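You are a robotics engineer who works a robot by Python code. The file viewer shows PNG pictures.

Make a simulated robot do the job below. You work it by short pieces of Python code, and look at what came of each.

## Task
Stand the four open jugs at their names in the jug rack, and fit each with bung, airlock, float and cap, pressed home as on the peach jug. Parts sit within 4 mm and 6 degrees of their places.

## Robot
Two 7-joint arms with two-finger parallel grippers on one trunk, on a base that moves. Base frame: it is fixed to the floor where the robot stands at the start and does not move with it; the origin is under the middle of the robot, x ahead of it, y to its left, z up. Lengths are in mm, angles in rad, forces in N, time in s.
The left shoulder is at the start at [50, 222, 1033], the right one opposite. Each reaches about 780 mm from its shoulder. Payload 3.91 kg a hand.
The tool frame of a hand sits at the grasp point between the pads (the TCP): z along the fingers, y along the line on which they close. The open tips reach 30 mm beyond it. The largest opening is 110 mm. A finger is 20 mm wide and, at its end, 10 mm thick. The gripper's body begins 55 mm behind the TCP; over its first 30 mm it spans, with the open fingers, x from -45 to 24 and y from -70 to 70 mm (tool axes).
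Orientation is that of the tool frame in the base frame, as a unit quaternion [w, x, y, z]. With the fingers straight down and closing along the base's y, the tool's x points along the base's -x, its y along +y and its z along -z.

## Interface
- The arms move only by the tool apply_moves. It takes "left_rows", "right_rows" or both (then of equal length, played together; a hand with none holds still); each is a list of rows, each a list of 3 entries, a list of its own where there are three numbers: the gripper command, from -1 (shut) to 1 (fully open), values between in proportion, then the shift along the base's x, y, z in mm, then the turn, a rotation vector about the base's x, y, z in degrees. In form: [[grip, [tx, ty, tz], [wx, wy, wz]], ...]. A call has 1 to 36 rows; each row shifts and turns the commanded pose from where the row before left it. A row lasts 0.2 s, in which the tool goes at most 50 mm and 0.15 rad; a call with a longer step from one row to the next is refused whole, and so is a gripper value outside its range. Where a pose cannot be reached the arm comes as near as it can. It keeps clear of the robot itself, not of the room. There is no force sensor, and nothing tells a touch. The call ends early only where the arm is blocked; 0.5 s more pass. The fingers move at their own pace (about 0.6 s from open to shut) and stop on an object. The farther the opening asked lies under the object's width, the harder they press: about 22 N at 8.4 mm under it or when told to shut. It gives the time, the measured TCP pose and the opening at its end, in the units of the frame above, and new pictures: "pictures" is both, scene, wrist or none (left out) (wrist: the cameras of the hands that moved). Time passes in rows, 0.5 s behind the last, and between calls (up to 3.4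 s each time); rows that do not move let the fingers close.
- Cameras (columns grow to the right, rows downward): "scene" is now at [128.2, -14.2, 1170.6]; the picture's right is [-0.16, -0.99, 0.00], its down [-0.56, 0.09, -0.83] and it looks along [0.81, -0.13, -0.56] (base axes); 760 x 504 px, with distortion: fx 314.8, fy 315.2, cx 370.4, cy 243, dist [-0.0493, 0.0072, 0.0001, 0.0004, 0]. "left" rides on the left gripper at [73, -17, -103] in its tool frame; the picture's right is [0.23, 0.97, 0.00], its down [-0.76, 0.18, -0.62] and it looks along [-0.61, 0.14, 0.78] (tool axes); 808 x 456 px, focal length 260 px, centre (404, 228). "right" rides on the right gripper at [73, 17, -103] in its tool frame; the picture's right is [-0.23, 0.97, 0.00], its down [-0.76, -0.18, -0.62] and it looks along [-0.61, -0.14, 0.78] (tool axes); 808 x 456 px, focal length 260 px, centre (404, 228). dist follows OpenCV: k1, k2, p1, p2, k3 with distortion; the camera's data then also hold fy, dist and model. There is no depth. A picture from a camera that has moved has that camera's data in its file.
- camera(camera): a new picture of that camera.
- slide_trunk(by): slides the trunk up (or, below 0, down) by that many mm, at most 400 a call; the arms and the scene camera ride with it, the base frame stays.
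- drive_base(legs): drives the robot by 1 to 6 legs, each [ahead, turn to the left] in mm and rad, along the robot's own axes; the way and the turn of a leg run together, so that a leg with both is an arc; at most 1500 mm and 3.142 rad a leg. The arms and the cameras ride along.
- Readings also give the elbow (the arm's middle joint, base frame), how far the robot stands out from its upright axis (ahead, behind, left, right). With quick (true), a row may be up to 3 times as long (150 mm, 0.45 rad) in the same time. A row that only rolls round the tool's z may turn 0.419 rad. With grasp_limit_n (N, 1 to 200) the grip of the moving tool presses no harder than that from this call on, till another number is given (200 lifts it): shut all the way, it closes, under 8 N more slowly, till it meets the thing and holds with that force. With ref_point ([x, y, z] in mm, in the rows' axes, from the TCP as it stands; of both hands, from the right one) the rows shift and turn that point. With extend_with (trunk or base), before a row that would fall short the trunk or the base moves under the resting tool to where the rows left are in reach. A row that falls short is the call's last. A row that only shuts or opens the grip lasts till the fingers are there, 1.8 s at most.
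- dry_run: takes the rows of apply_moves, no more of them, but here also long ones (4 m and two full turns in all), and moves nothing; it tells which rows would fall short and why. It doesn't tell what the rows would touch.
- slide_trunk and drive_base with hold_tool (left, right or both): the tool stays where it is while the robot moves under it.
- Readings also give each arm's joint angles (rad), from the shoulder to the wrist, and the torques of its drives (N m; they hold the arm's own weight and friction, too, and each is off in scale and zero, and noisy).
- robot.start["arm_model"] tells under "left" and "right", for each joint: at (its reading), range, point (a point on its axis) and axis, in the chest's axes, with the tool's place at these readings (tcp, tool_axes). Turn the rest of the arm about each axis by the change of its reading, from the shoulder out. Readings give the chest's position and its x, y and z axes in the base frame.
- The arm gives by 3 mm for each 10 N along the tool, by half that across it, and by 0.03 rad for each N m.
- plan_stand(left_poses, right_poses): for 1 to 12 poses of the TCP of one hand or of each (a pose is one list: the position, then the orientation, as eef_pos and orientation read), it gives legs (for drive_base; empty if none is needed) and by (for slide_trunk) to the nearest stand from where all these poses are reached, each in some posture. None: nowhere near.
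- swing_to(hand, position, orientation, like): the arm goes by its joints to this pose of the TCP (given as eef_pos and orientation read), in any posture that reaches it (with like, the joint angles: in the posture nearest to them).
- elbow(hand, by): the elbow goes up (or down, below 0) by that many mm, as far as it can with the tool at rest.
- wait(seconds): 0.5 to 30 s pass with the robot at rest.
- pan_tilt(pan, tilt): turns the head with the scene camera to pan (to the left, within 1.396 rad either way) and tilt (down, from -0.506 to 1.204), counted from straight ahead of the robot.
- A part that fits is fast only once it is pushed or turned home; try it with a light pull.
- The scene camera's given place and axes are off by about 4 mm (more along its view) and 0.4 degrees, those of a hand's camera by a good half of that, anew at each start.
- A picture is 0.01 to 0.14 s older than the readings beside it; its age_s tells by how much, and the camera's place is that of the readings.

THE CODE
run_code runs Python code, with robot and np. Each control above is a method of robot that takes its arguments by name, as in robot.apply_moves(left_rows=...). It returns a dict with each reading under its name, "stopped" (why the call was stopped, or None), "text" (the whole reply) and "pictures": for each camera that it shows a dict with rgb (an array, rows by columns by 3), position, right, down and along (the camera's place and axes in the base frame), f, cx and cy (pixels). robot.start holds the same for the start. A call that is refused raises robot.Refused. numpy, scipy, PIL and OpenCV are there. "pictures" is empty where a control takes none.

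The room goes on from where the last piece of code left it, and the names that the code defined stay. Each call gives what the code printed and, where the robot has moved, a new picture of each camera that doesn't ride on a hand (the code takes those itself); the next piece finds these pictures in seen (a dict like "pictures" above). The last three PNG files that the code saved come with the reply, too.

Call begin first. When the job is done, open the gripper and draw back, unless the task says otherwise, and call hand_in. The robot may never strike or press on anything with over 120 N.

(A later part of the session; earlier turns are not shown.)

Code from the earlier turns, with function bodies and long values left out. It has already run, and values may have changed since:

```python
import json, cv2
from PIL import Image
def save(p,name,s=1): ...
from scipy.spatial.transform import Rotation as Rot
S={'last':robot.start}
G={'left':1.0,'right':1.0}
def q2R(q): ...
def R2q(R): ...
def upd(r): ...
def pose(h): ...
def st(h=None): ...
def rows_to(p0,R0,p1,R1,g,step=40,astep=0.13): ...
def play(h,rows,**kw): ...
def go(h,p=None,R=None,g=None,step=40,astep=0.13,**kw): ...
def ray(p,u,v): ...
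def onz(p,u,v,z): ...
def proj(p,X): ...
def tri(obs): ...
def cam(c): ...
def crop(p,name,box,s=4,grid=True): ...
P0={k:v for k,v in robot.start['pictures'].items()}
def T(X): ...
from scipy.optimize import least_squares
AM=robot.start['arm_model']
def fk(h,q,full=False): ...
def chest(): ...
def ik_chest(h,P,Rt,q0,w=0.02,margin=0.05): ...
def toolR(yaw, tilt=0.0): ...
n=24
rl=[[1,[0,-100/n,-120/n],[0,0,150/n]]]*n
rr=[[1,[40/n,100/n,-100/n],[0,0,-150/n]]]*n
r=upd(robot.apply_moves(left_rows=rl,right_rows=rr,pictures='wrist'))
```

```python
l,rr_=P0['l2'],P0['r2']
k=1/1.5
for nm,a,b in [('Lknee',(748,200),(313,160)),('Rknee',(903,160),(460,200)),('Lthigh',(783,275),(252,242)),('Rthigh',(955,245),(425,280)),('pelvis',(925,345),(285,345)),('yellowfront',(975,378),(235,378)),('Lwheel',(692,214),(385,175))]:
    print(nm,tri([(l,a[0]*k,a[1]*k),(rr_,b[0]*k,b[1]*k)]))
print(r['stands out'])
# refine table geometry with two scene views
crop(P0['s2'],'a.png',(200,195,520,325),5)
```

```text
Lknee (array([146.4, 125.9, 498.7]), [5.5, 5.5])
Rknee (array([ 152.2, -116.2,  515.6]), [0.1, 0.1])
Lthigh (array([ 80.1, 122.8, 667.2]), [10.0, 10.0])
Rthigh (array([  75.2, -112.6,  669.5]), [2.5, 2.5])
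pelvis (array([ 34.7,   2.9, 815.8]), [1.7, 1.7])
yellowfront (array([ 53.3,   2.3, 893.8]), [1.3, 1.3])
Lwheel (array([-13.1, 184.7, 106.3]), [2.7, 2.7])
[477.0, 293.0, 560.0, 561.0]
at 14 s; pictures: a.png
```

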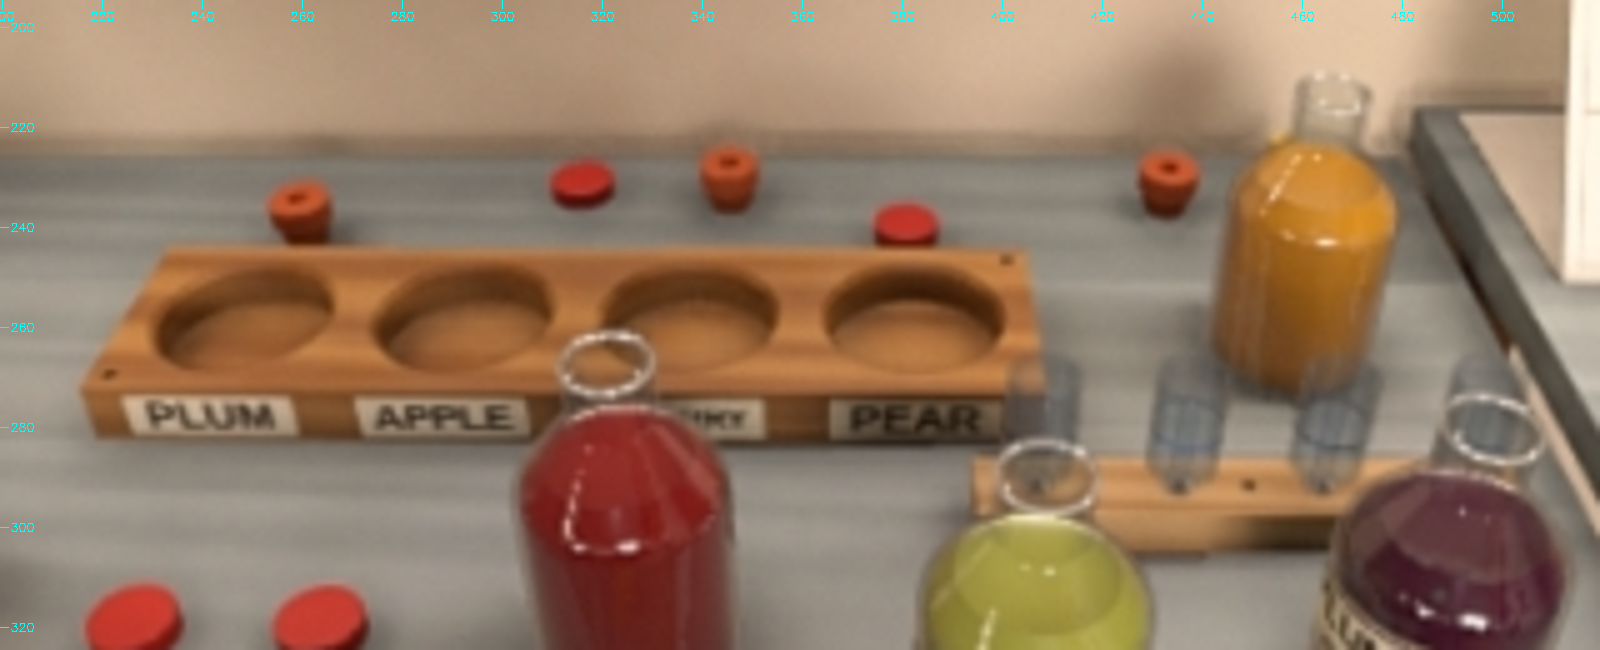

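```python
print(onz(l,700*k,375*k,0),onz(rr_,330*k,320*k,0))
r=upd(robot.apply_moves(left_rows=[[1,[-15,0,20],[0,0,0]]]*2,right_rows=[[1,[-15,0,20],[0,0,0]]]*2))
r=upd(robot.pan_tilt(pan=0,tilt=0.8))
t0=r['clock']
r=upd(robot.drive_base(legs=[[0,0.18],[250,0],[0,-0.45],[25,0]])); print(r['text'])
x,y,hd=r['robot x, y, heading']; print(T(np.array([x,y,0])),hd+0.2717)
```

```text
[-754.5  251.2    0. ] [-674.2  453.3    0. ]
clock: 20.3
left_eef_pos: [696.9, 256.6, 1135.7]
left_orientation: [-0.001, 0.921, -0.388, -0.001]
left_opening: 110.0
left_joint angles: [2.496, 1.229, -2.129, 2.016, -1.176, 1.745, 0.211]
left_joint torques: [7.55, -6.28, 4.91, -2.53, 0.16, -0.03, -0.07]
left_elbow: [528.7, 480.8, 1265.9]
right_eef_pos: [520.9, -358.5, 1131.7]
right_orientation: [0.0, 0.992, 0.123, -0.002]
right_opening: 110.2
right_joint angles: [2.454, 1.241, -2.082, 2.046, -1.183, 1.752, 0.248]
right_joint torques: [6.07, -6.25, 4.91, -2.09, -0.09, -0.14, 0.06]
right_elbow: [263.3, -474.9, 1262.8]
trunk travel left (down, up): [-424.0, 58.0]
robot x, y, heading: [273.8, 39.7, -0.267]
stands out: [446.0, 293.0, 566.0, 566.0]
chest position: [273.2, 40.1, 1182.1]
chest axes: [[0.9635, -0.2678, 0.0004], [0.2678, 0.9635, 0.0], [-0.0004, 0.0001, 1.0]]
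head pan, tilt: [-0.002, 0.798]
[-197.4  -27.5    0. ] 0.004699999999999982
at 20 s; pictures: scene
```

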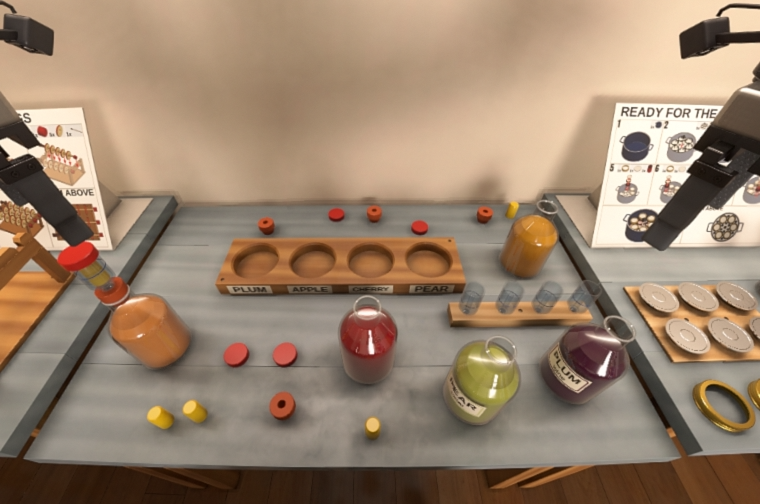

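```python
TH=-0.2717
ex=np.array([np.cos(TH),np.sin(TH),0]);ey=np.array([-np.sin(TH),np.cos(TH),0]);C=np.array([471.3,13.2,0])
RT=np.array([ex,ey,[0,0,1]]).T
def T(X): return (np.asarray(X,float)-C)@RT
def B(X): return np.asarray(X,float)@RT.T+C
P0['s3']=cam('scene');P0['l3']=cam('left');P0['r3']=cam('right')
crop(P0['s3'],'a.png',(200,185,640,345),4)
save(P0['l3'],'b.png',1.5);save(P0['r3'],'c.png',1.5)
```

```text
at 20 s; pictures: a.png, b.png, c.png
```

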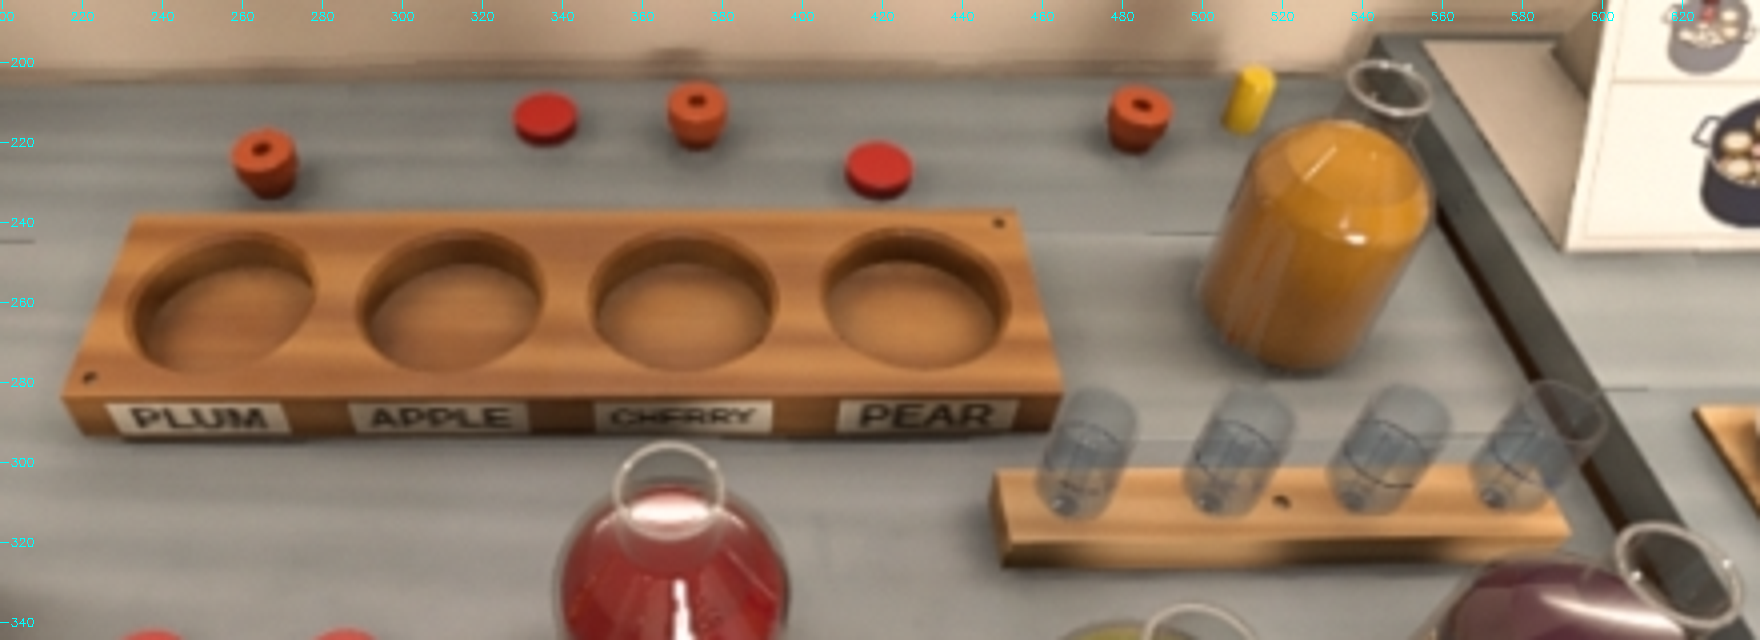

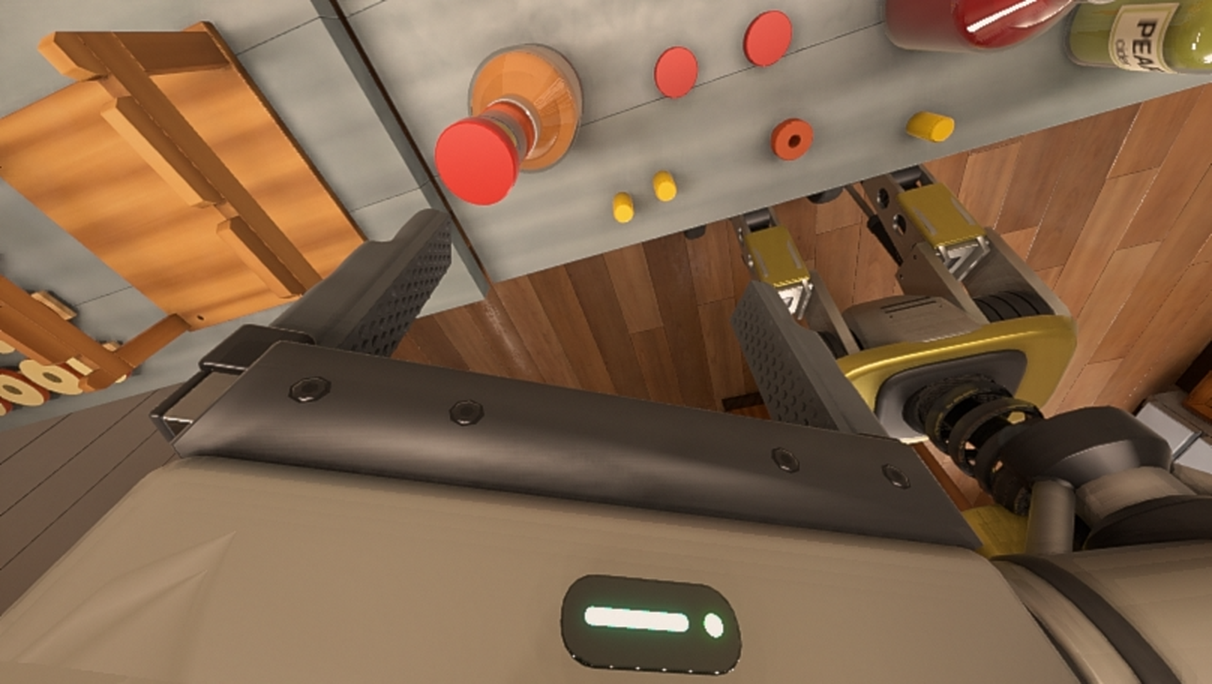

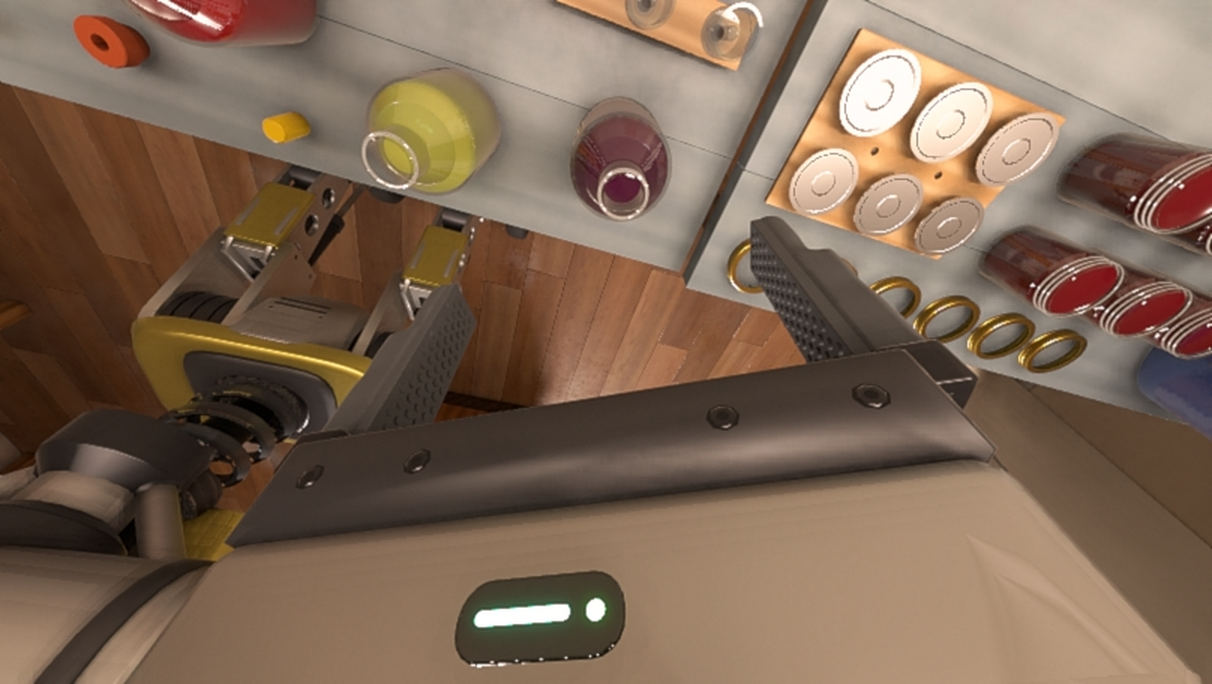

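```python
s1,s2,s3,l3,r3=[P0[k_] for k_ in ['s1','s2','s3','l3','r3']]
L={}
def tt(nm,obs):
    X,e=tri(obs);L[nm]=T(X);print(nm,T(X),e)
k=1/1.5
tt('bungF',[(s1,270,283.5),(s2,257,346.5),(s3,280.5,403),(l3,794*k,141*k),(r3,100*k,42*k)])
tt('floatM',[(s1,342.8,297.6),(s3,372.5,424),(l3,939*k,129*k),(r3,278*k,128*k)])
tt('bungA',[(s1,283.6,185.5),(s2,258.6,234),(s3,265,221.3)])
tt('bungB',[(s1,375.5,183),(s2,345.3,226.6),(s3,373.2,209.3)])
tt('bungC',[(s1,472.8,188),(s2,433,227.7),(s3,484.5,210.2)])
tt('screw1',[(s1,240.8,213),(s2,221.2,269),(s3,221.8,278.3)])
tt('screw2',[(s1,436.3,202.3),(s2,400.6,246.2),(s3,448.8,239.8)])
tt('screw3',[(s1,491,247),(s2,448.8,291.3),(s3,519.5,309.2)])
tt('cherry',[(s1,346.8,197.8),(s2,320.6,267),(s3,366.6,306)])
tt('pear',[(s1,449.6,221.5),(s2,409,289.6),(s3,500,347),(r3,390*k,159*k)])
tt('plum',[(s1,557.8,219.8),(s2,498.4,280),(s3,619,328),(r3,622*k,192*k)])
tt('apple',[(s1,515.3,161.3),(s2,466,213),(s3,546.5,206)])
tt('peach',[(s1,143,139),(s2,128,223),(s3,77,256),(l3,476*k,162*k)])
tt('cap1',[(s1,241,260),(s2,226,318.5),(s3,236,354),(l3,676*k,72*k)])
tt('cap2',[(s1,281,262),(s2,263.5,318.5),(s3,285,353.5),(l3,768*k,38*k)])
for nm,(u,v,z) in dict(capA=(336,213,776),capB=(419,226,776),floatB=(513.5,204,800),floatL1=(156,413,800),floatL2=(191,407,800),pk1=(255,259.5,795),pk2=(312,259.5,795),pk3=(370.5,259.5,795),pk4=(428.5,258.5,795),FL=(28,460,762),FR=(682,459,762),BL=(180,204,762)).items():
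    L[nm]=T(onz(s3,u,v,z));print(nm,L[nm])
```

```text
bungF [ 79.6 109.7 791.1] [0.3, 3.2, 1.2, 1.0, 2.3]
floatM [ 50.8 -29.8 797.7] [1.7, 1.2, 1.9, 0.8]
bungA [498.6 230.7 790.5] [0.4, 0.7, 0.8]
bungB [543.6 -36.6 791. ] [0.6, 1.2, 0.8]
bungC [ 537.9 -318.9  792.6] [0.5, 0.7, 0.3]
screw1 [319.4 277.6 794.5] [0.7, 0.5, 0.3]
screw2 [ 429.5 -207.6  795.2] [0.3, 0.4, 0.1]
screw3 [ 249.8 -314.5  786.4] [0.6, 0.5, 0.4]
cherry [168.7 -22.4 925.5] [0.9, 0.5, 0.4]
pear [ 102.5 -192.5  928.5] [0.8, 1.4, 2.1, 1.1]
plum [ 127.8 -363.2  928.7] [0.9, 1.9, 0.8, 1.6]
apple [ 388.3 -365.8  928.5] [0.3, 0.4, 0.6]
peach [ 190.4  355.3 1012.2] [2.1, 1.2, 4.0, 1.5]
cap1 [172.  214.3 765.5] [0.8, 0.7, 1.2, 0.6]
cap2 [172.9 125.3 767.2] [0.8, 0.4, 1.1, 0.5]
capA [546.8  60.1 776. ]
capB [ 497.  -148.9  776. ]
floatB [ 554.4 -396.6  800. ]
floatL1 [ 60.2 293.4 800. ]
floatL2 [ 70. 243. 800.]
pk1 [370.6 220.9 795. ]
pk2 [370.7  97.1 795. ]
pk3 [370.5 -28.7 795. ]
pk4 [ 373.1 -153.7  795. ]
FL [ -0.6 485.5 762. ]
FR [   1.2 -492.8  762. ]
BL [605.2 503.  762. ]
at 20 s; pictures: none, as the robot has not moved
```

```python
RTr=Rot.from_matrix(RT)
def tR(yaw,tilt=0.): return RTr*toolR(np.radians(yaw),np.radians(tilt))
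def tp(h): return T(pose(h)[0])
def info(h):
    p,R=pose(h);M=RT.T@R.as_matrix();r=S['last']
    yaw=np.degrees(np.arctan2(M[0,1],-M[1,1]));tilt=np.degrees(np.arctan2(M[2,0],-M[2,2]));roll=np.degrees(np.arcsin(M[2,1]))
    print(h,'T',T(p),'yaw %.1f tilt %.1f roll %.1f'%(yaw,tilt,roll),'open',r[h+'_opening'],'j',r[h+'_joint angles'],'elb',T(r[h+'_elbow']),'chest z',r['chest position'][2],'t',r['clock'])
def base():
    x,y,hd=S['last']['robot x, y, heading'];print('base',T([x,y,0])[:2],round(hd-TH,3))
# obstacles: name -> list of (x,y,r,ztop)
def jugobs(x,y,z0=757): return [(x,y,48,z0+130),(x,y,22,z0+174)]
OB={n:jugobs(*L[n][:2]) for n in ['cherry','pear','plum','apple']}
OB['peach']=jugobs(*L['peach'][:2])+[(L['peach'][0],L['peach'][1],24,1014)]
OB['locks']=[(250,y,20,850) for y in (-210,-280,-350,-420)]
OB['rack']=[(x,y,35,796) for x in (340,375,410) for y in range(-190,260,30)]
def handpts(h,op):
    s=-1 if h=='left' else 1; P=[]
    for sg in (-1,1):
        for z in range(-55,31,10):
            th=10 if z>10 else 20
            for x in (-10,10):
                for y in (op/2,op/2+th): P.append((x,sg*y,z))
        for x in (-10,10):
            for y in (op/2,op/2+10): P.append((x,sg*y,30))
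    for z in (-55,-85,-125):
        for x in (-45,-10,24 if z>-80 else 35):
            for y in range(-70,71,20): P.append((x,y,z))
    for d in np.array([[1,0,0],[-1,0,0],[0,1,0],[0,-1,0],[0,0,1],[0,0,-1],[.6,.6,.6],[.6,-.6,.6]]): P.append(np.array([85,s*20,-115])+34*d)
    for z in (-150,-190):
        for a in np.arange(8)*np.pi/4: P.append((48*np.cos(a),48*np.sin(a),z))
    return np.array(P,float)
def clear_pts(X,skip=()):
    best=(X[:,2].min()-757,'table')
    if 'table' in skip: best=(999,'')
    if 606-X[:,0].max()<best[0]: best=(606-X[:,0].max(),'wall')
    for n,cs in OB.items():
        if n in skip: continue
        for x,y,r_,zt in cs:
            dr=np.hypot(X[:,0]-x,X[:,1]-y)-r_;dz=X[:,2]-zt
            d=np.where((dr<0)&(dz<0),np.maximum(dr,dz),np.hypot(np.maximum(dr,0),np.maximum(dz,0))).min()
            if d<best[0]: best=(d,n)
    return best
def clearance(h,pT,R,op=110,skip=()):
    return clear_pts(T(R.apply(handpts(h,op))+B(pT)),skip)
def gopen(g): return (g+1)*55
def og(w): return w/55-1
def path_clear(h,pT,R,op,skip=()):
    p0,R0=pose(h);p0=T(p0);rv=(R*R0.inv()).as_rotvec();best=(1e9,'')
    for s in np.linspace(0,1,25):
        c=clearance(h,p0+s*(np.array(pT)-p0),Rot.from_rotvec(rv*s)*R0,op,skip)
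        if c[0]<best[0]: best=c
    return best
def mv(h,pT=None,yaw=None,tilt=0.,g=None,skip=(),minc=8,step=40,astep=0.13,R=None,check=True,**kw):
    p0,R0=pose(h)
    if pT is None: pT=T(p0)
    if R is None: R=R0 if yaw is None else tR(yaw,tilt)
    gg=G[h] if g is None else g
    c=path_clear(h,pT,R,max(S['last'][h+'_opening'],gopen(gg)),skip)
    if c[0]<minc: raise Exception('too close %s'%(c,))
    rows=rows_to(p0,R0,B(pT),R,gg,step,astep)
    if check:
        tx=robot.dry_run(**{h+'_rows':rows[:36]})['text']
        if 'every row' not in tx: raise Exception(tx)
    G[h]=gg
    r=play(h,rows,**kw)
    e=tp(h)-np.array(pT)
    if np.linalg.norm(e)>4: print('pos err',e)
    return r
r=upd(robot.drive_base(legs=[[50,0]])); base(); info('left'); info('right')
```

```text
STOPPED: stopped in leg 1: the robot was blocked (the scanner: something stands in the base's way); the commanded pose is now the measured one
base [-156.2  -31.8] 0.004
left T [ 189.   293.5 1135.7] yaw -30.1 tilt -0.2 roll -0.1 open 110.0 j [2.496, 1.229, -2.129, 2.016, -1.176, 1.745, 0.211] elb [ -31.1  466.7 1266.9] chest z 1181.8 t 23.4
right T [ 185.  -343.  1131.1] yaw 29.7 tilt -0.2 roll -0.0 open 110.2 j [2.454, 1.241, -2.082, 2.047, -1.183, 1.752, 0.248] elb [ -29.8 -525.7 1265. ] chest z 1181.8 t 23.4
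at 23 s; pictures: scene
```

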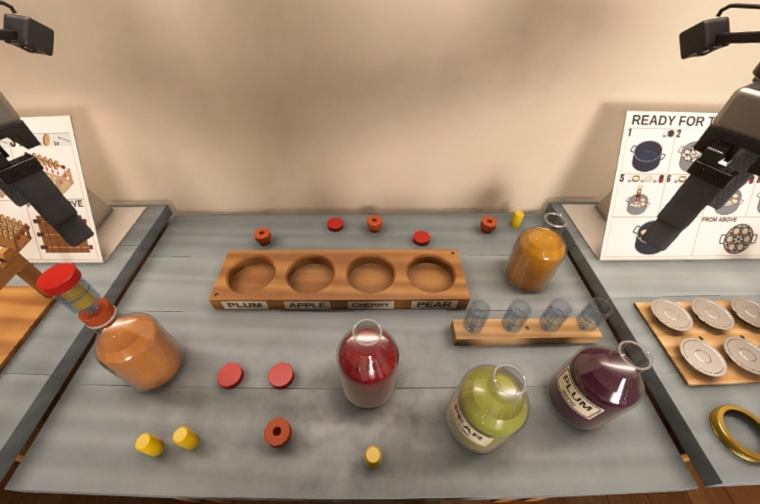

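```python
s4=cam('scene');P0['s4']=s4
def overlay(p,name,pts,s=2,box=None):
    a=p['rgb'].astype(np.uint8);x0=y0=0
    if box is not None: x0,y0,x1,y1=[int(b) for b in box];a=a[y0:y1,x0:x1]
    a=cv2.resize(a,None,fx=s,fy=s,interpolation=cv2.INTER_CUBIC)
    for X in pts:
        X=np.atleast_2d(X);uv=proj(p,B(X))
        for u,v in uv:
            if abs(u)<3000 and abs(v)<3000: cv2.circle(a,(int((u-x0+.5)*s),int((v-y0+.5)*s)),2 if len(X)==1 else 1,(0,255,0),-1)
    Image.fromarray(a).save(name)
overlay(s4,'a.png',list(L.values()))
save(cam('right'),'b.png',1.5)
```

```text
at 23 s; pictures: a.png, b.png
```

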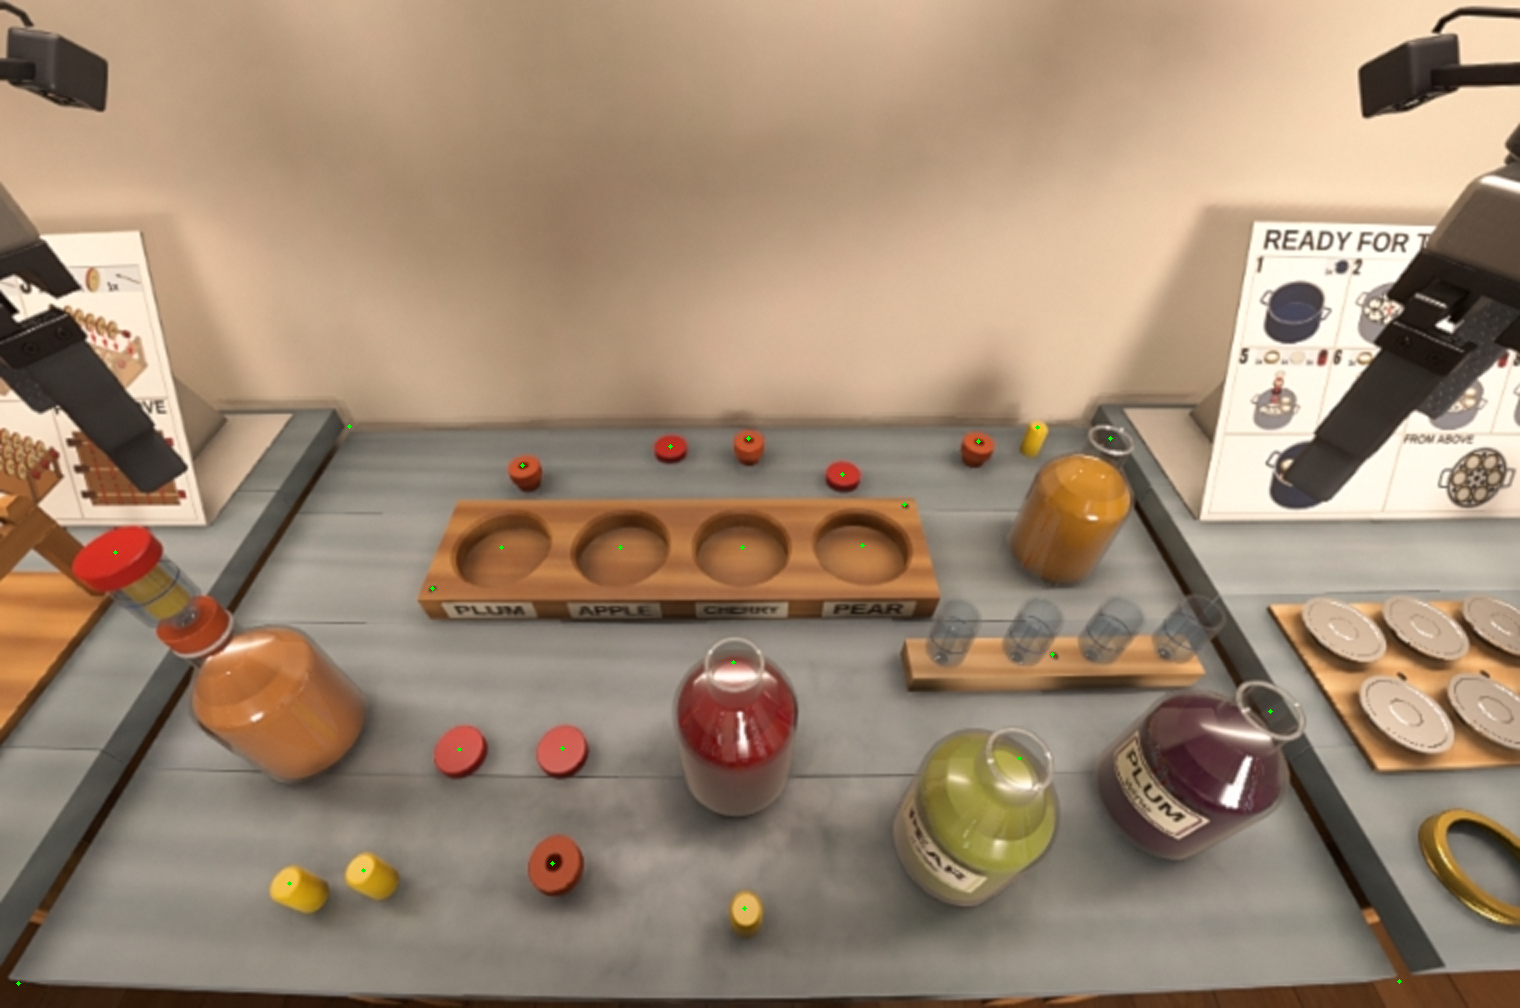

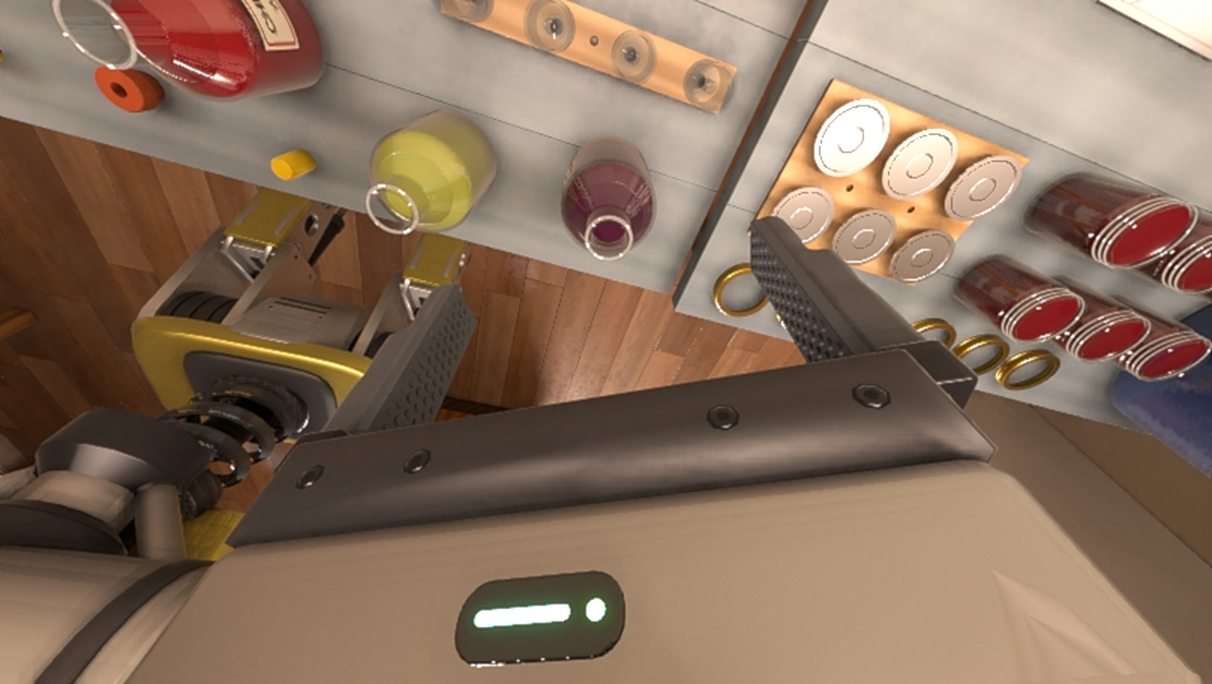

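```python
CAL={'left':[],'right':[]}
def shot(h,keep=True):
    r=upd(robot.camera(camera=h));p=r['pictures'][h];p['tcp']=pose(h);p['h']=h;p['open']=S['last'][h+'_opening']
    if keep: CAL[h].append(p)
    return p
poses=[((220,160,1080),-30,0),((210,150,960),-20,0),((170,150,890),0,0),((130,160,890),-50,0),((120,160,900),-100,0),((160,160,960),-60,0),((170,140,960),30,0),((150,150,960),70,0),((200,150,950),0,25),((300,150,950),0,0)]
for p_,y_,t_ in poses:
    try:
        mv('left',p_,y_,t_,minc=20); shot('left'); info('left')
    except Exception as e: print(p_,y_,'skip',e)
def sheet(ps,name,cols=3,s=0.65):
    ims=[cv2.resize(p['rgb'].astype(np.uint8) if isinstance(p,dict) else p,None,fx=s,fy=s,interpolation=cv2.INTER_AREA if s<1 else cv2.INTER_CUBIC) for p in ps]
    while len(ims)%cols: ims.append(np.zeros_like(ims[0]))
    Image.fromarray(np.vstack([np.hstack(ims[i:i+cols]) for i in range(0,len(ims),cols)])).save(name)
sheet(CAL['left'],'a.png')
```

```text
left T [ 220.1  159.3 1078.9] yaw -30.1 tilt -0.2 roll -0.1 open 110.0 j [2.262, 0.808, -2.089, 2.026, -1.147, 1.395, 0.532] elb [  67.5  399.1 1315.3] chest z 1181.5 t 24.8
left T [211.7 150.7 961.5] yaw -20.1 tilt 0.4 roll 0.1 open 110.0 j [2.007, 0.77, -2.204, 2.107, -1.456, 1.143, 0.864] elb [  97.5  390.1 1267.5] chest z 1183.3 t 26.0
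left T [168.6 150.6 890.3] yaw 0.4 tilt 0.1 roll -0.1 open 110.0 j [1.758, 0.805, -2.194, 2.204, -1.766, 1.105, 1.41] elb [ 106.   397.5 1215.6] chest z 1183.4 t 27.1
left T [130.7 160.1 889.6] yaw -50.5 tilt -0.1 roll 0.1 open 110.0 j [1.742, 0.908, -2.176, 2.356, -1.84, 1.169, 0.59] elb [  85.3  419.5 1198.7] chest z 1176.3 t 28.9
left T [117.9 161.  899.9] yaw -99.9 tilt -0.1 roll -0.1 open 110.0 j [1.778, 0.927, -2.173, 2.416, -1.82, 1.194, -0.246] elb [  79.8  420.4 1199.9] chest z 1173.4 t 30.7
left T [160.4 158.6 962.2] yaw -59.6 tilt -0.1 roll 0.2 open 110.0 j [1.888, 0.929, -2.037, 2.302, -1.566, 1.29, 0.288] elb [  78.1  422.  1229.7] chest z 1180.8 t 32.4
left T [172.2 139.  956.9] yaw 30.0 tilt 0.1 roll -0.2 open 110.0 j [1.838, 0.841, -2.007, 2.251, -1.583, 1.283, 1.899] elb [  96.6  403.6 1233.9] chest z 1183.8 t 35.5
left T [148.8 151.3 962.2] yaw 70.1 tilt 0.4 roll 0.1 open 110.0 j [1.862, 0.916, -2.018, 2.349, -1.597, 1.299, 2.621] elb [  80.4  418.9 1229.6] chest z 1183.5 t 37.1
left T [200.1 149.9 949.1] yaw -0.2 tilt 24.8 roll -0.1 open 110.0 j [1.892, 0.874, -2.196, 2.429, -2.19, 1.19, 1.698] elb [  89.8  411.4 1237.9] chest z 1182.5 t 39.5
left T [299.2 149.4 949.6] yaw -0.2 tilt 0.0 roll 0.2 open 110.0 j [1.826, 0.663, -2.058, 1.716, -1.405, 1.218, 0.969] elb [ 127.7  365.2 1234.6] chest z 1182.5 t 40.8
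at 41 s; pictures: scene, a.png
```

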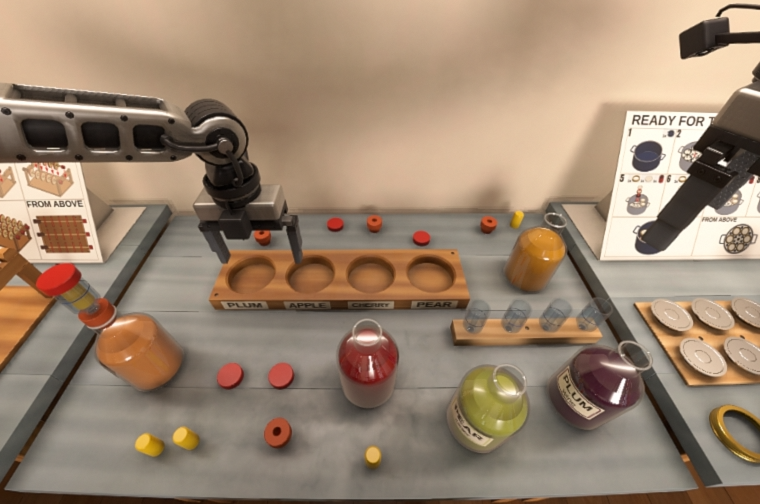

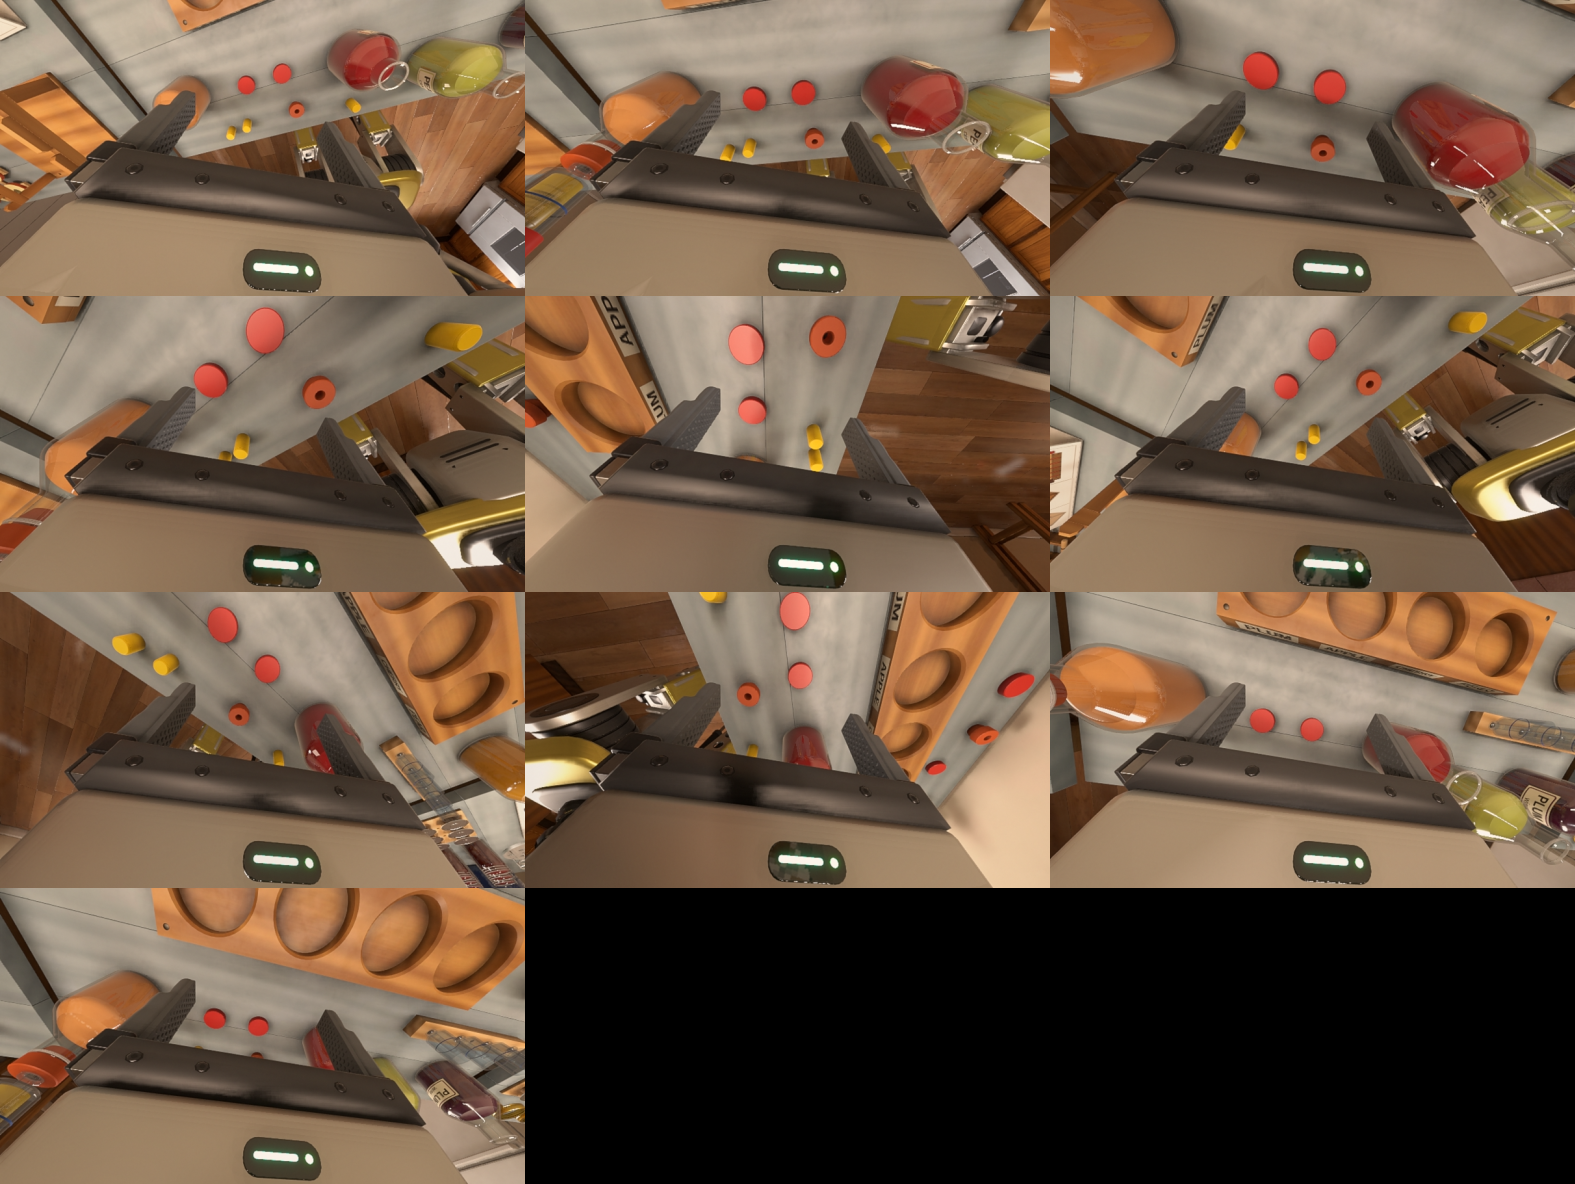

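```python
from scipy.ndimage import map_coordinates, gaussian_filter1d
MOUNT={'left':np.zeros(6),'right':np.zeros(6),'scene':np.zeros(6)}
def fix(p,m=None):
    if m is None: m=MOUNT[p.get('h','scene')]
    A=np.array([p['right'],p['down'],p['along']]).T
    U,_,Vt=np.linalg.svd(A);A=U@Vt
    A2=A@Rot.from_rotvec(m[3:]/1000).as_matrix()
    q=dict(p);q['position']=np.array(p['position'])+A@m[:3];q['right'],q['down'],q['along']=A2.T
    return q
ANG=np.linspace(0,2*np.pi,96,endpoint=False)
def circ(c,r,z=None,ang=ANG):
    return np.stack([c[0]+r*np.cos(ang),c[1]+r*np.sin(ang),np.full(len(ang),c[2] if z is None else z)],1)
def solid(x,y,zr): return np.vstack([circ((x,y),r_,z) for z,r_ in zr])
def chan(p,kind):
    a=p['rgb'].astype(np.float32)
    if kind=='red': return a[...,0]-a[...,1]
    if kind=='yel': return (a[...,0]+a[...,1])/2-a[...,2]
    if kind=='dark': return -a[...,0]
    if kind=='grey': return a.mean(2)
def edges(p,XT,kind,w=4,thr=8,n=40):
    uv=proj(p,B(XT)).astype(np.float32)
    if np.abs(uv).max()>2000: return None
    H=cv2.convexHull(uv)[:,0,:].astype(float);c=H.mean(0)
    seg=np.roll(H,-1,0)-H;ln=np.linalg.norm(seg,axis=1);cum=np.r_[0,np.cumsum(ln)]
    im=chan(p,kind);out=[];t=np.arange(-w-2,w+2.01,.25)
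    for s in np.linspace(0,cum[-1],n,endpoint=False):
        i=min(np.searchsorted(cum,s,'right')-1,len(H)-1);d=seg[i]/ln[i];P=H[i]+d*(s-cum[i]);nn=np.array([d[1],-d[0]])
        if nn@(P-c)<0: nn=-nn
        Q=P+t[:,None]*nn
        if Q[:,0].min()<1 or Q[:,1].min()<1 or Q[:,0].max()>im.shape[1]-2 or Q[:,1].max()>im.shape[0]-2: continue
        v=np.mean([map_coordinates(im,[Q[:,1]+o*d[1],Q[:,0]+o*d[0]],order=1) for o in(-.7,0,.7)],0)
        g=-gaussian_filter1d(v,3,order=1,mode='nearest')*4
        j=8+np.argmax(g[8:-8])
        if g[j]<thr or j in(8,len(g)-9): continue
        dj=.5*(g[j-1]-g[j+1])/(g[j-1]-2*g[j]+g[j+1])
        out.append(np.r_[nn,P+(t[j]+.25*dj)*nn])
    return np.array(out) if out else None
def eres(p,XT,E):
    uv=proj(p,B(XT)); return (uv@E[:,:2].T).max(0)-(E[:,:2]*E[:,2:]).sum(1)
def gripmask(p):
    # True where the gripper hides the view (hand cameras)
    h=p['h'];P,R=p['tcp'];op=p['open'];m=np.zeros(p['rgb'].shape[:2],np.uint8)
    boxes=[[(x,sg*y,z) for x in(-11,11) for y,z in((op/2-1,-55),(op/2+24,-55),(op/2+22,5),(op/2-1,31),(op/2+12,31))] for sg in(-1,1)]
    for b in boxes:
        uv=proj(p,R.apply(np.array(b,float))+P); cv2.fillConvexPoly(m,cv2.convexHull(uv.astype(np.int32)),1)
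    poly=np.array([(0,225),(185,222),(640,292),(808,330),(808,456),(0,456)])
    if h=='right': poly[:,0]=808-poly[:,0]
    cv2.fillPoly(m,[poly.astype(np.int32)],1)
    return cv2.dilate(m,np.ones((5,5),np.uint8))>0
def vis_edges(p,XT,kind,w=4,thr=8,n=40):
    E=edges(p,XT,kind,w,thr,n)
    if E is None: return None
    if 'tcp' in p:
        if 'mask' not in p: p['mask']=gripmask(p)
        E=E[~p['mask'][E[:,3].round().astype(int),E[:,2].round().astype(int)]]
    return E if len(E) else None
names=['cap1','cap2','bungF','floatL1','floatL2','floatM']
def shape(nm,x,y,D):
    if nm[:3]=='cap': return solid(x,y,[(D[0],D[1]),(D[0]+D[2],D[1])]),'red'
    if nm[:3]=='flo': return solid(x,y,[(D[0],D[3]),(D[0]+D[4],D[3])]),'yel'
    if nm[:3]=='bun': return solid(x,y,[(D[0]+D[5],D[6]),(D[0]+D[7],D[6]),(D[0],D[8])]),'red'
    if nm[:3]=='hol': return circ((x,y),D[9],D[0]+D[5]),'dark'
D=np.array([757,20.,11,11,41,34,18,20,13,5.])
def bundle(sets,names,free_m,D,iters=(6,3,2),freeD=True):
    x=np.r_[np.concatenate([MOUNT[h] for h in free_m]),np.concatenate([L[n][:2] for n in names]),D];nm_=6*len(free_m)
    D0=D.copy()
    def unpack(x):
        M=dict(MOUNT)
        for i,h in enumerate(free_m): M[h]=x[6*i:6*i+6]
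        return M,x[nm_:nm_+2*len(names)].reshape(-1,2),x[nm_+2*len(names):]
    for w in iters:
        M,XY,D=unpack(x);obs=[]
        for ip,p in enumerate(sets):
            if 'tcp' in p and 'mask' not in p: p['mask']=gripmask(p)
            q=fix(p,M[p.get('h','scene')])
            for i,n in enumerate(names):
                for n2 in ([n,'hole'] if n[:3]=='bun' else [n]):
                    X,kd=shape(n2,*XY[i],D)
                    if ((B(X)-q['position'])@q['along']).min()<40: continue
                    E=vis_edges(q,X,kd,w,n=24 if n2!='hole' else 12)
                    if E is not None and len(E)>=(20 if n2!='hole' else 10): obs.append((ip,i,n2,E))
        def f(x):
            M,XY,D=unpack(x);qs=[fix(p,M[p.get('h','scene')]) for p in sets]
            return np.concatenate([eres(qs[ip],shape(n2,*XY[i],D)[0],E) for ip,i,n2,E in obs]+[(D-D0)*(.1 if freeD else 100),x[:nm_]*.1])
        s=least_squares(f,x,loss='soft_l1',f_scale=.5,x_scale=1.,diff_step=None,max_nfev=15);x=s.x
        print(w,len(obs),'rms',np.sqrt(np.mean(s.fun**2)).round(3),'med',np.median(abs(s.fun)).round(3))
    M,XY,D=unpack(x)
    for h in free_m: MOUNT[h]=M[h].copy();print(h,M[h].round(2).tolist())
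    for n,xy in zip(names,XY): L[n][:2]=xy;print(n,xy)
    print('D',D.round(2).tolist())
    return D,obs
import time;t0=time.time()
D,obs=bundle(CAL['left'],names,['left'],D);print(time.time()-t0)
p=fix(CAL['left'][3]);overlay(p,'a.png',[shape(n,*L[n][:2],D)[0][::3] for n in names],3,(230,0,730,280))
```

```text
6 40 rms 0.68 med 0.276
3 46 rms 0.522 med 0.263
2 47 rms 0.507 med 0.282
left [0.69, 0.11, 3.4, -7.91, 4.75, -0.02]
cap1 [169.2 215.1]
cap2 [170.  125.7]
bungF [ 77.4 109.9]
floatL1 [ 61.2 298.8]
floatL2 [ 70.4 247.5]
floatM [ 48.6 -28.7]
D [763.36, 20.72, 7.2, 11.28, 35.34, 26.23, 18.73, 10.22, 14.99, 6.15]
7.085484504699707
at 41 s; pictures: a.png
```

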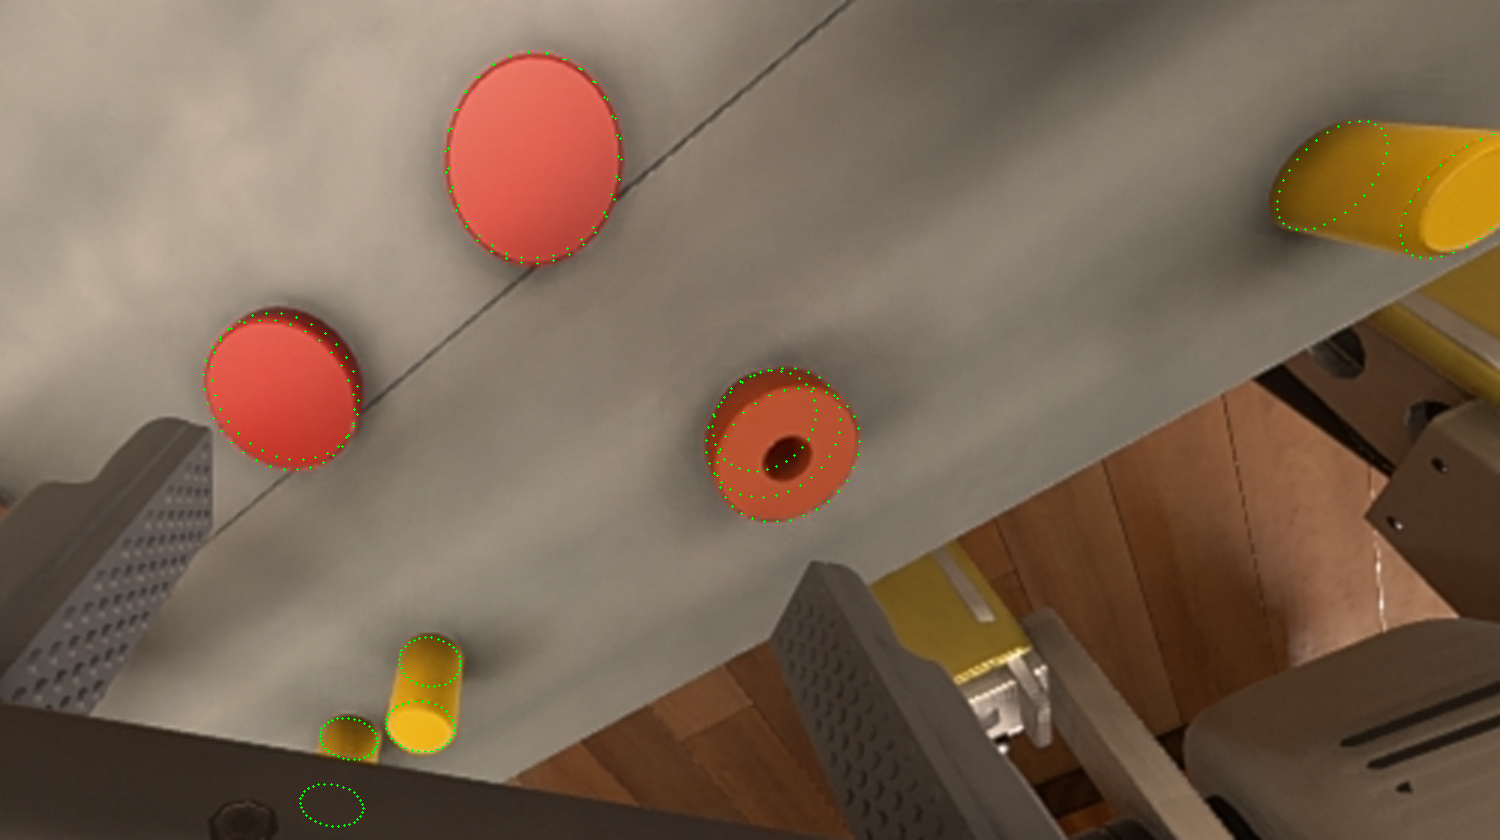

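```python
mv('left',(250,160,1100),-20,0); mv('left',(130,470,1120),0,0,minc=20); info('left')
poses=[((220,-100,1100),30,0),((230,110,1030),30,0),((200,140,960),20,0),((170,150,890),0,0),((130,160,890),50,0),((120,160,900),100,0),((150,150,960),60,0),((170,150,960),-30,0),((150,160,960),-70,0),((200,150,950),20,25),((280,100,1000),20,0)]
for p_,y_,t_ in poses:
    try:
        mv('right',p_,y_,t_,minc=20); shot('right'); info('right')
    except Exception as e: print(p_,y_,'skip',e)
sheet(CAL['right'],'a.png')
```

```text
pos err [-2.9  2.6  2.3]
left T [ 127.1  472.6 1122.3] yaw 0.2 tilt -0.1 roll -0.2 open 110.0 j [1.775, 1.707, -1.325, 1.845, -1.471, 2.011, 0.155] elb [-130.5  495.  1183.7] chest z 1185.6 t 45.1
pos err [ 1.8 -3.4 -3.4]
right T [ 221.8 -103.4 1096.6] yaw 30.2 tilt 0.1 roll 0.0 open 110.2 j [2.199, 0.464, -1.953, 1.887, -1.056, 1.347, 0.73] elb [ 116.9 -366.9 1342.6] chest z 1185.1 t 47.1
pos err [-2.4  1.1  3.8]
right T [ 227.6  111.1 1033.8] yaw 29.7 tilt -0.3 roll 0.2 open 110.2 j [1.97, -0.244, -1.916, 1.265, -1.045, 1.306, 0.848] elb [ 156.2 -160.  1291.6] chest z 1185.3 t 48.8
right T [202.5 139.5 957.3] yaw 20.4 tilt 0.0 roll -0.7 open 110.2 j [1.824, -0.351, -1.983, 1.246, -1.157, 1.185, 1.112] elb [ 159.2 -127.  1245. ] chest z 1185.1 t 49.8
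right T [170.7 151.8 892.5] yaw -0.3 tilt 0.1 roll 0.5 open 110.2 j [1.569, -0.386, -1.927, 1.239, -1.454, 1.243, 1.611] elb [ 158.5 -120.5 1174.8] chest z 1182.1 t 50.9
right T [128.1 160.6 889.2] yaw 50.4 tilt 0.0 roll 0.0 open 110.2 j [1.524, -0.407, -1.885, 1.335, -1.545, 1.272, 0.866] elb [ 153.4 -113.  1163.5] chest z 1182.0 t 52.8
right T [119.3 159.1 900.5] yaw 100.1 tilt 0.0 roll 0.2 open 110.2 j [1.541, -0.4, -1.862, 1.375, -1.545, 1.292, 0.031] elb [ 156.7 -114.  1168.1] chest z 1182.5 t 54.5
right T [149.5 151.5 957.7] yaw 59.5 tilt 0.1 roll -0.1 open 110.2 j [1.651, -0.34, -1.758, 1.368, -1.449, 1.374, 0.651] elb [ 164.  -132.2 1201.8] chest z 1182.5 t 56.1
right T [170.3 151.4 962.6] yaw -30.2 tilt 0.0 roll 0.0 open 110.2 j [1.705, -0.344, -1.806, 1.306, -1.37, 1.337, 2.138] elb [ 160.7 -127.4 1213.6] chest z 1182.5 t 59.1
right T [150.1 158.1 958.8] yaw -69.7 tilt 0.2 roll 0.0 open 110.2 j [1.744, -0.382, -1.838, 1.34, -1.332, 1.292, 2.885] elb [ 155.2 -121.2 1222.9] chest z 1182.5 t 60.7
right T [201.6 151.5 950.1] yaw 20.3 tilt 24.8 roll -0.0 open 110.2 j [1.805, -0.323, -1.958, 1.56, -1.803, 1.108, 1.644] elb [ 162.1 -141.3 1242.2] chest z 1185.8 t 63.6
right T [277.2  99.1 998.7] yaw 20.0 tilt -0.5 roll -0.1 open 110.2 j [1.73, -0.215, -1.792, 1.084, -1.304, 1.422, 0.911] elb [ 174.8 -165.8 1226.8] chest z 1185.8 t 65.0
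at 65 s; pictures: scene, a.png
```

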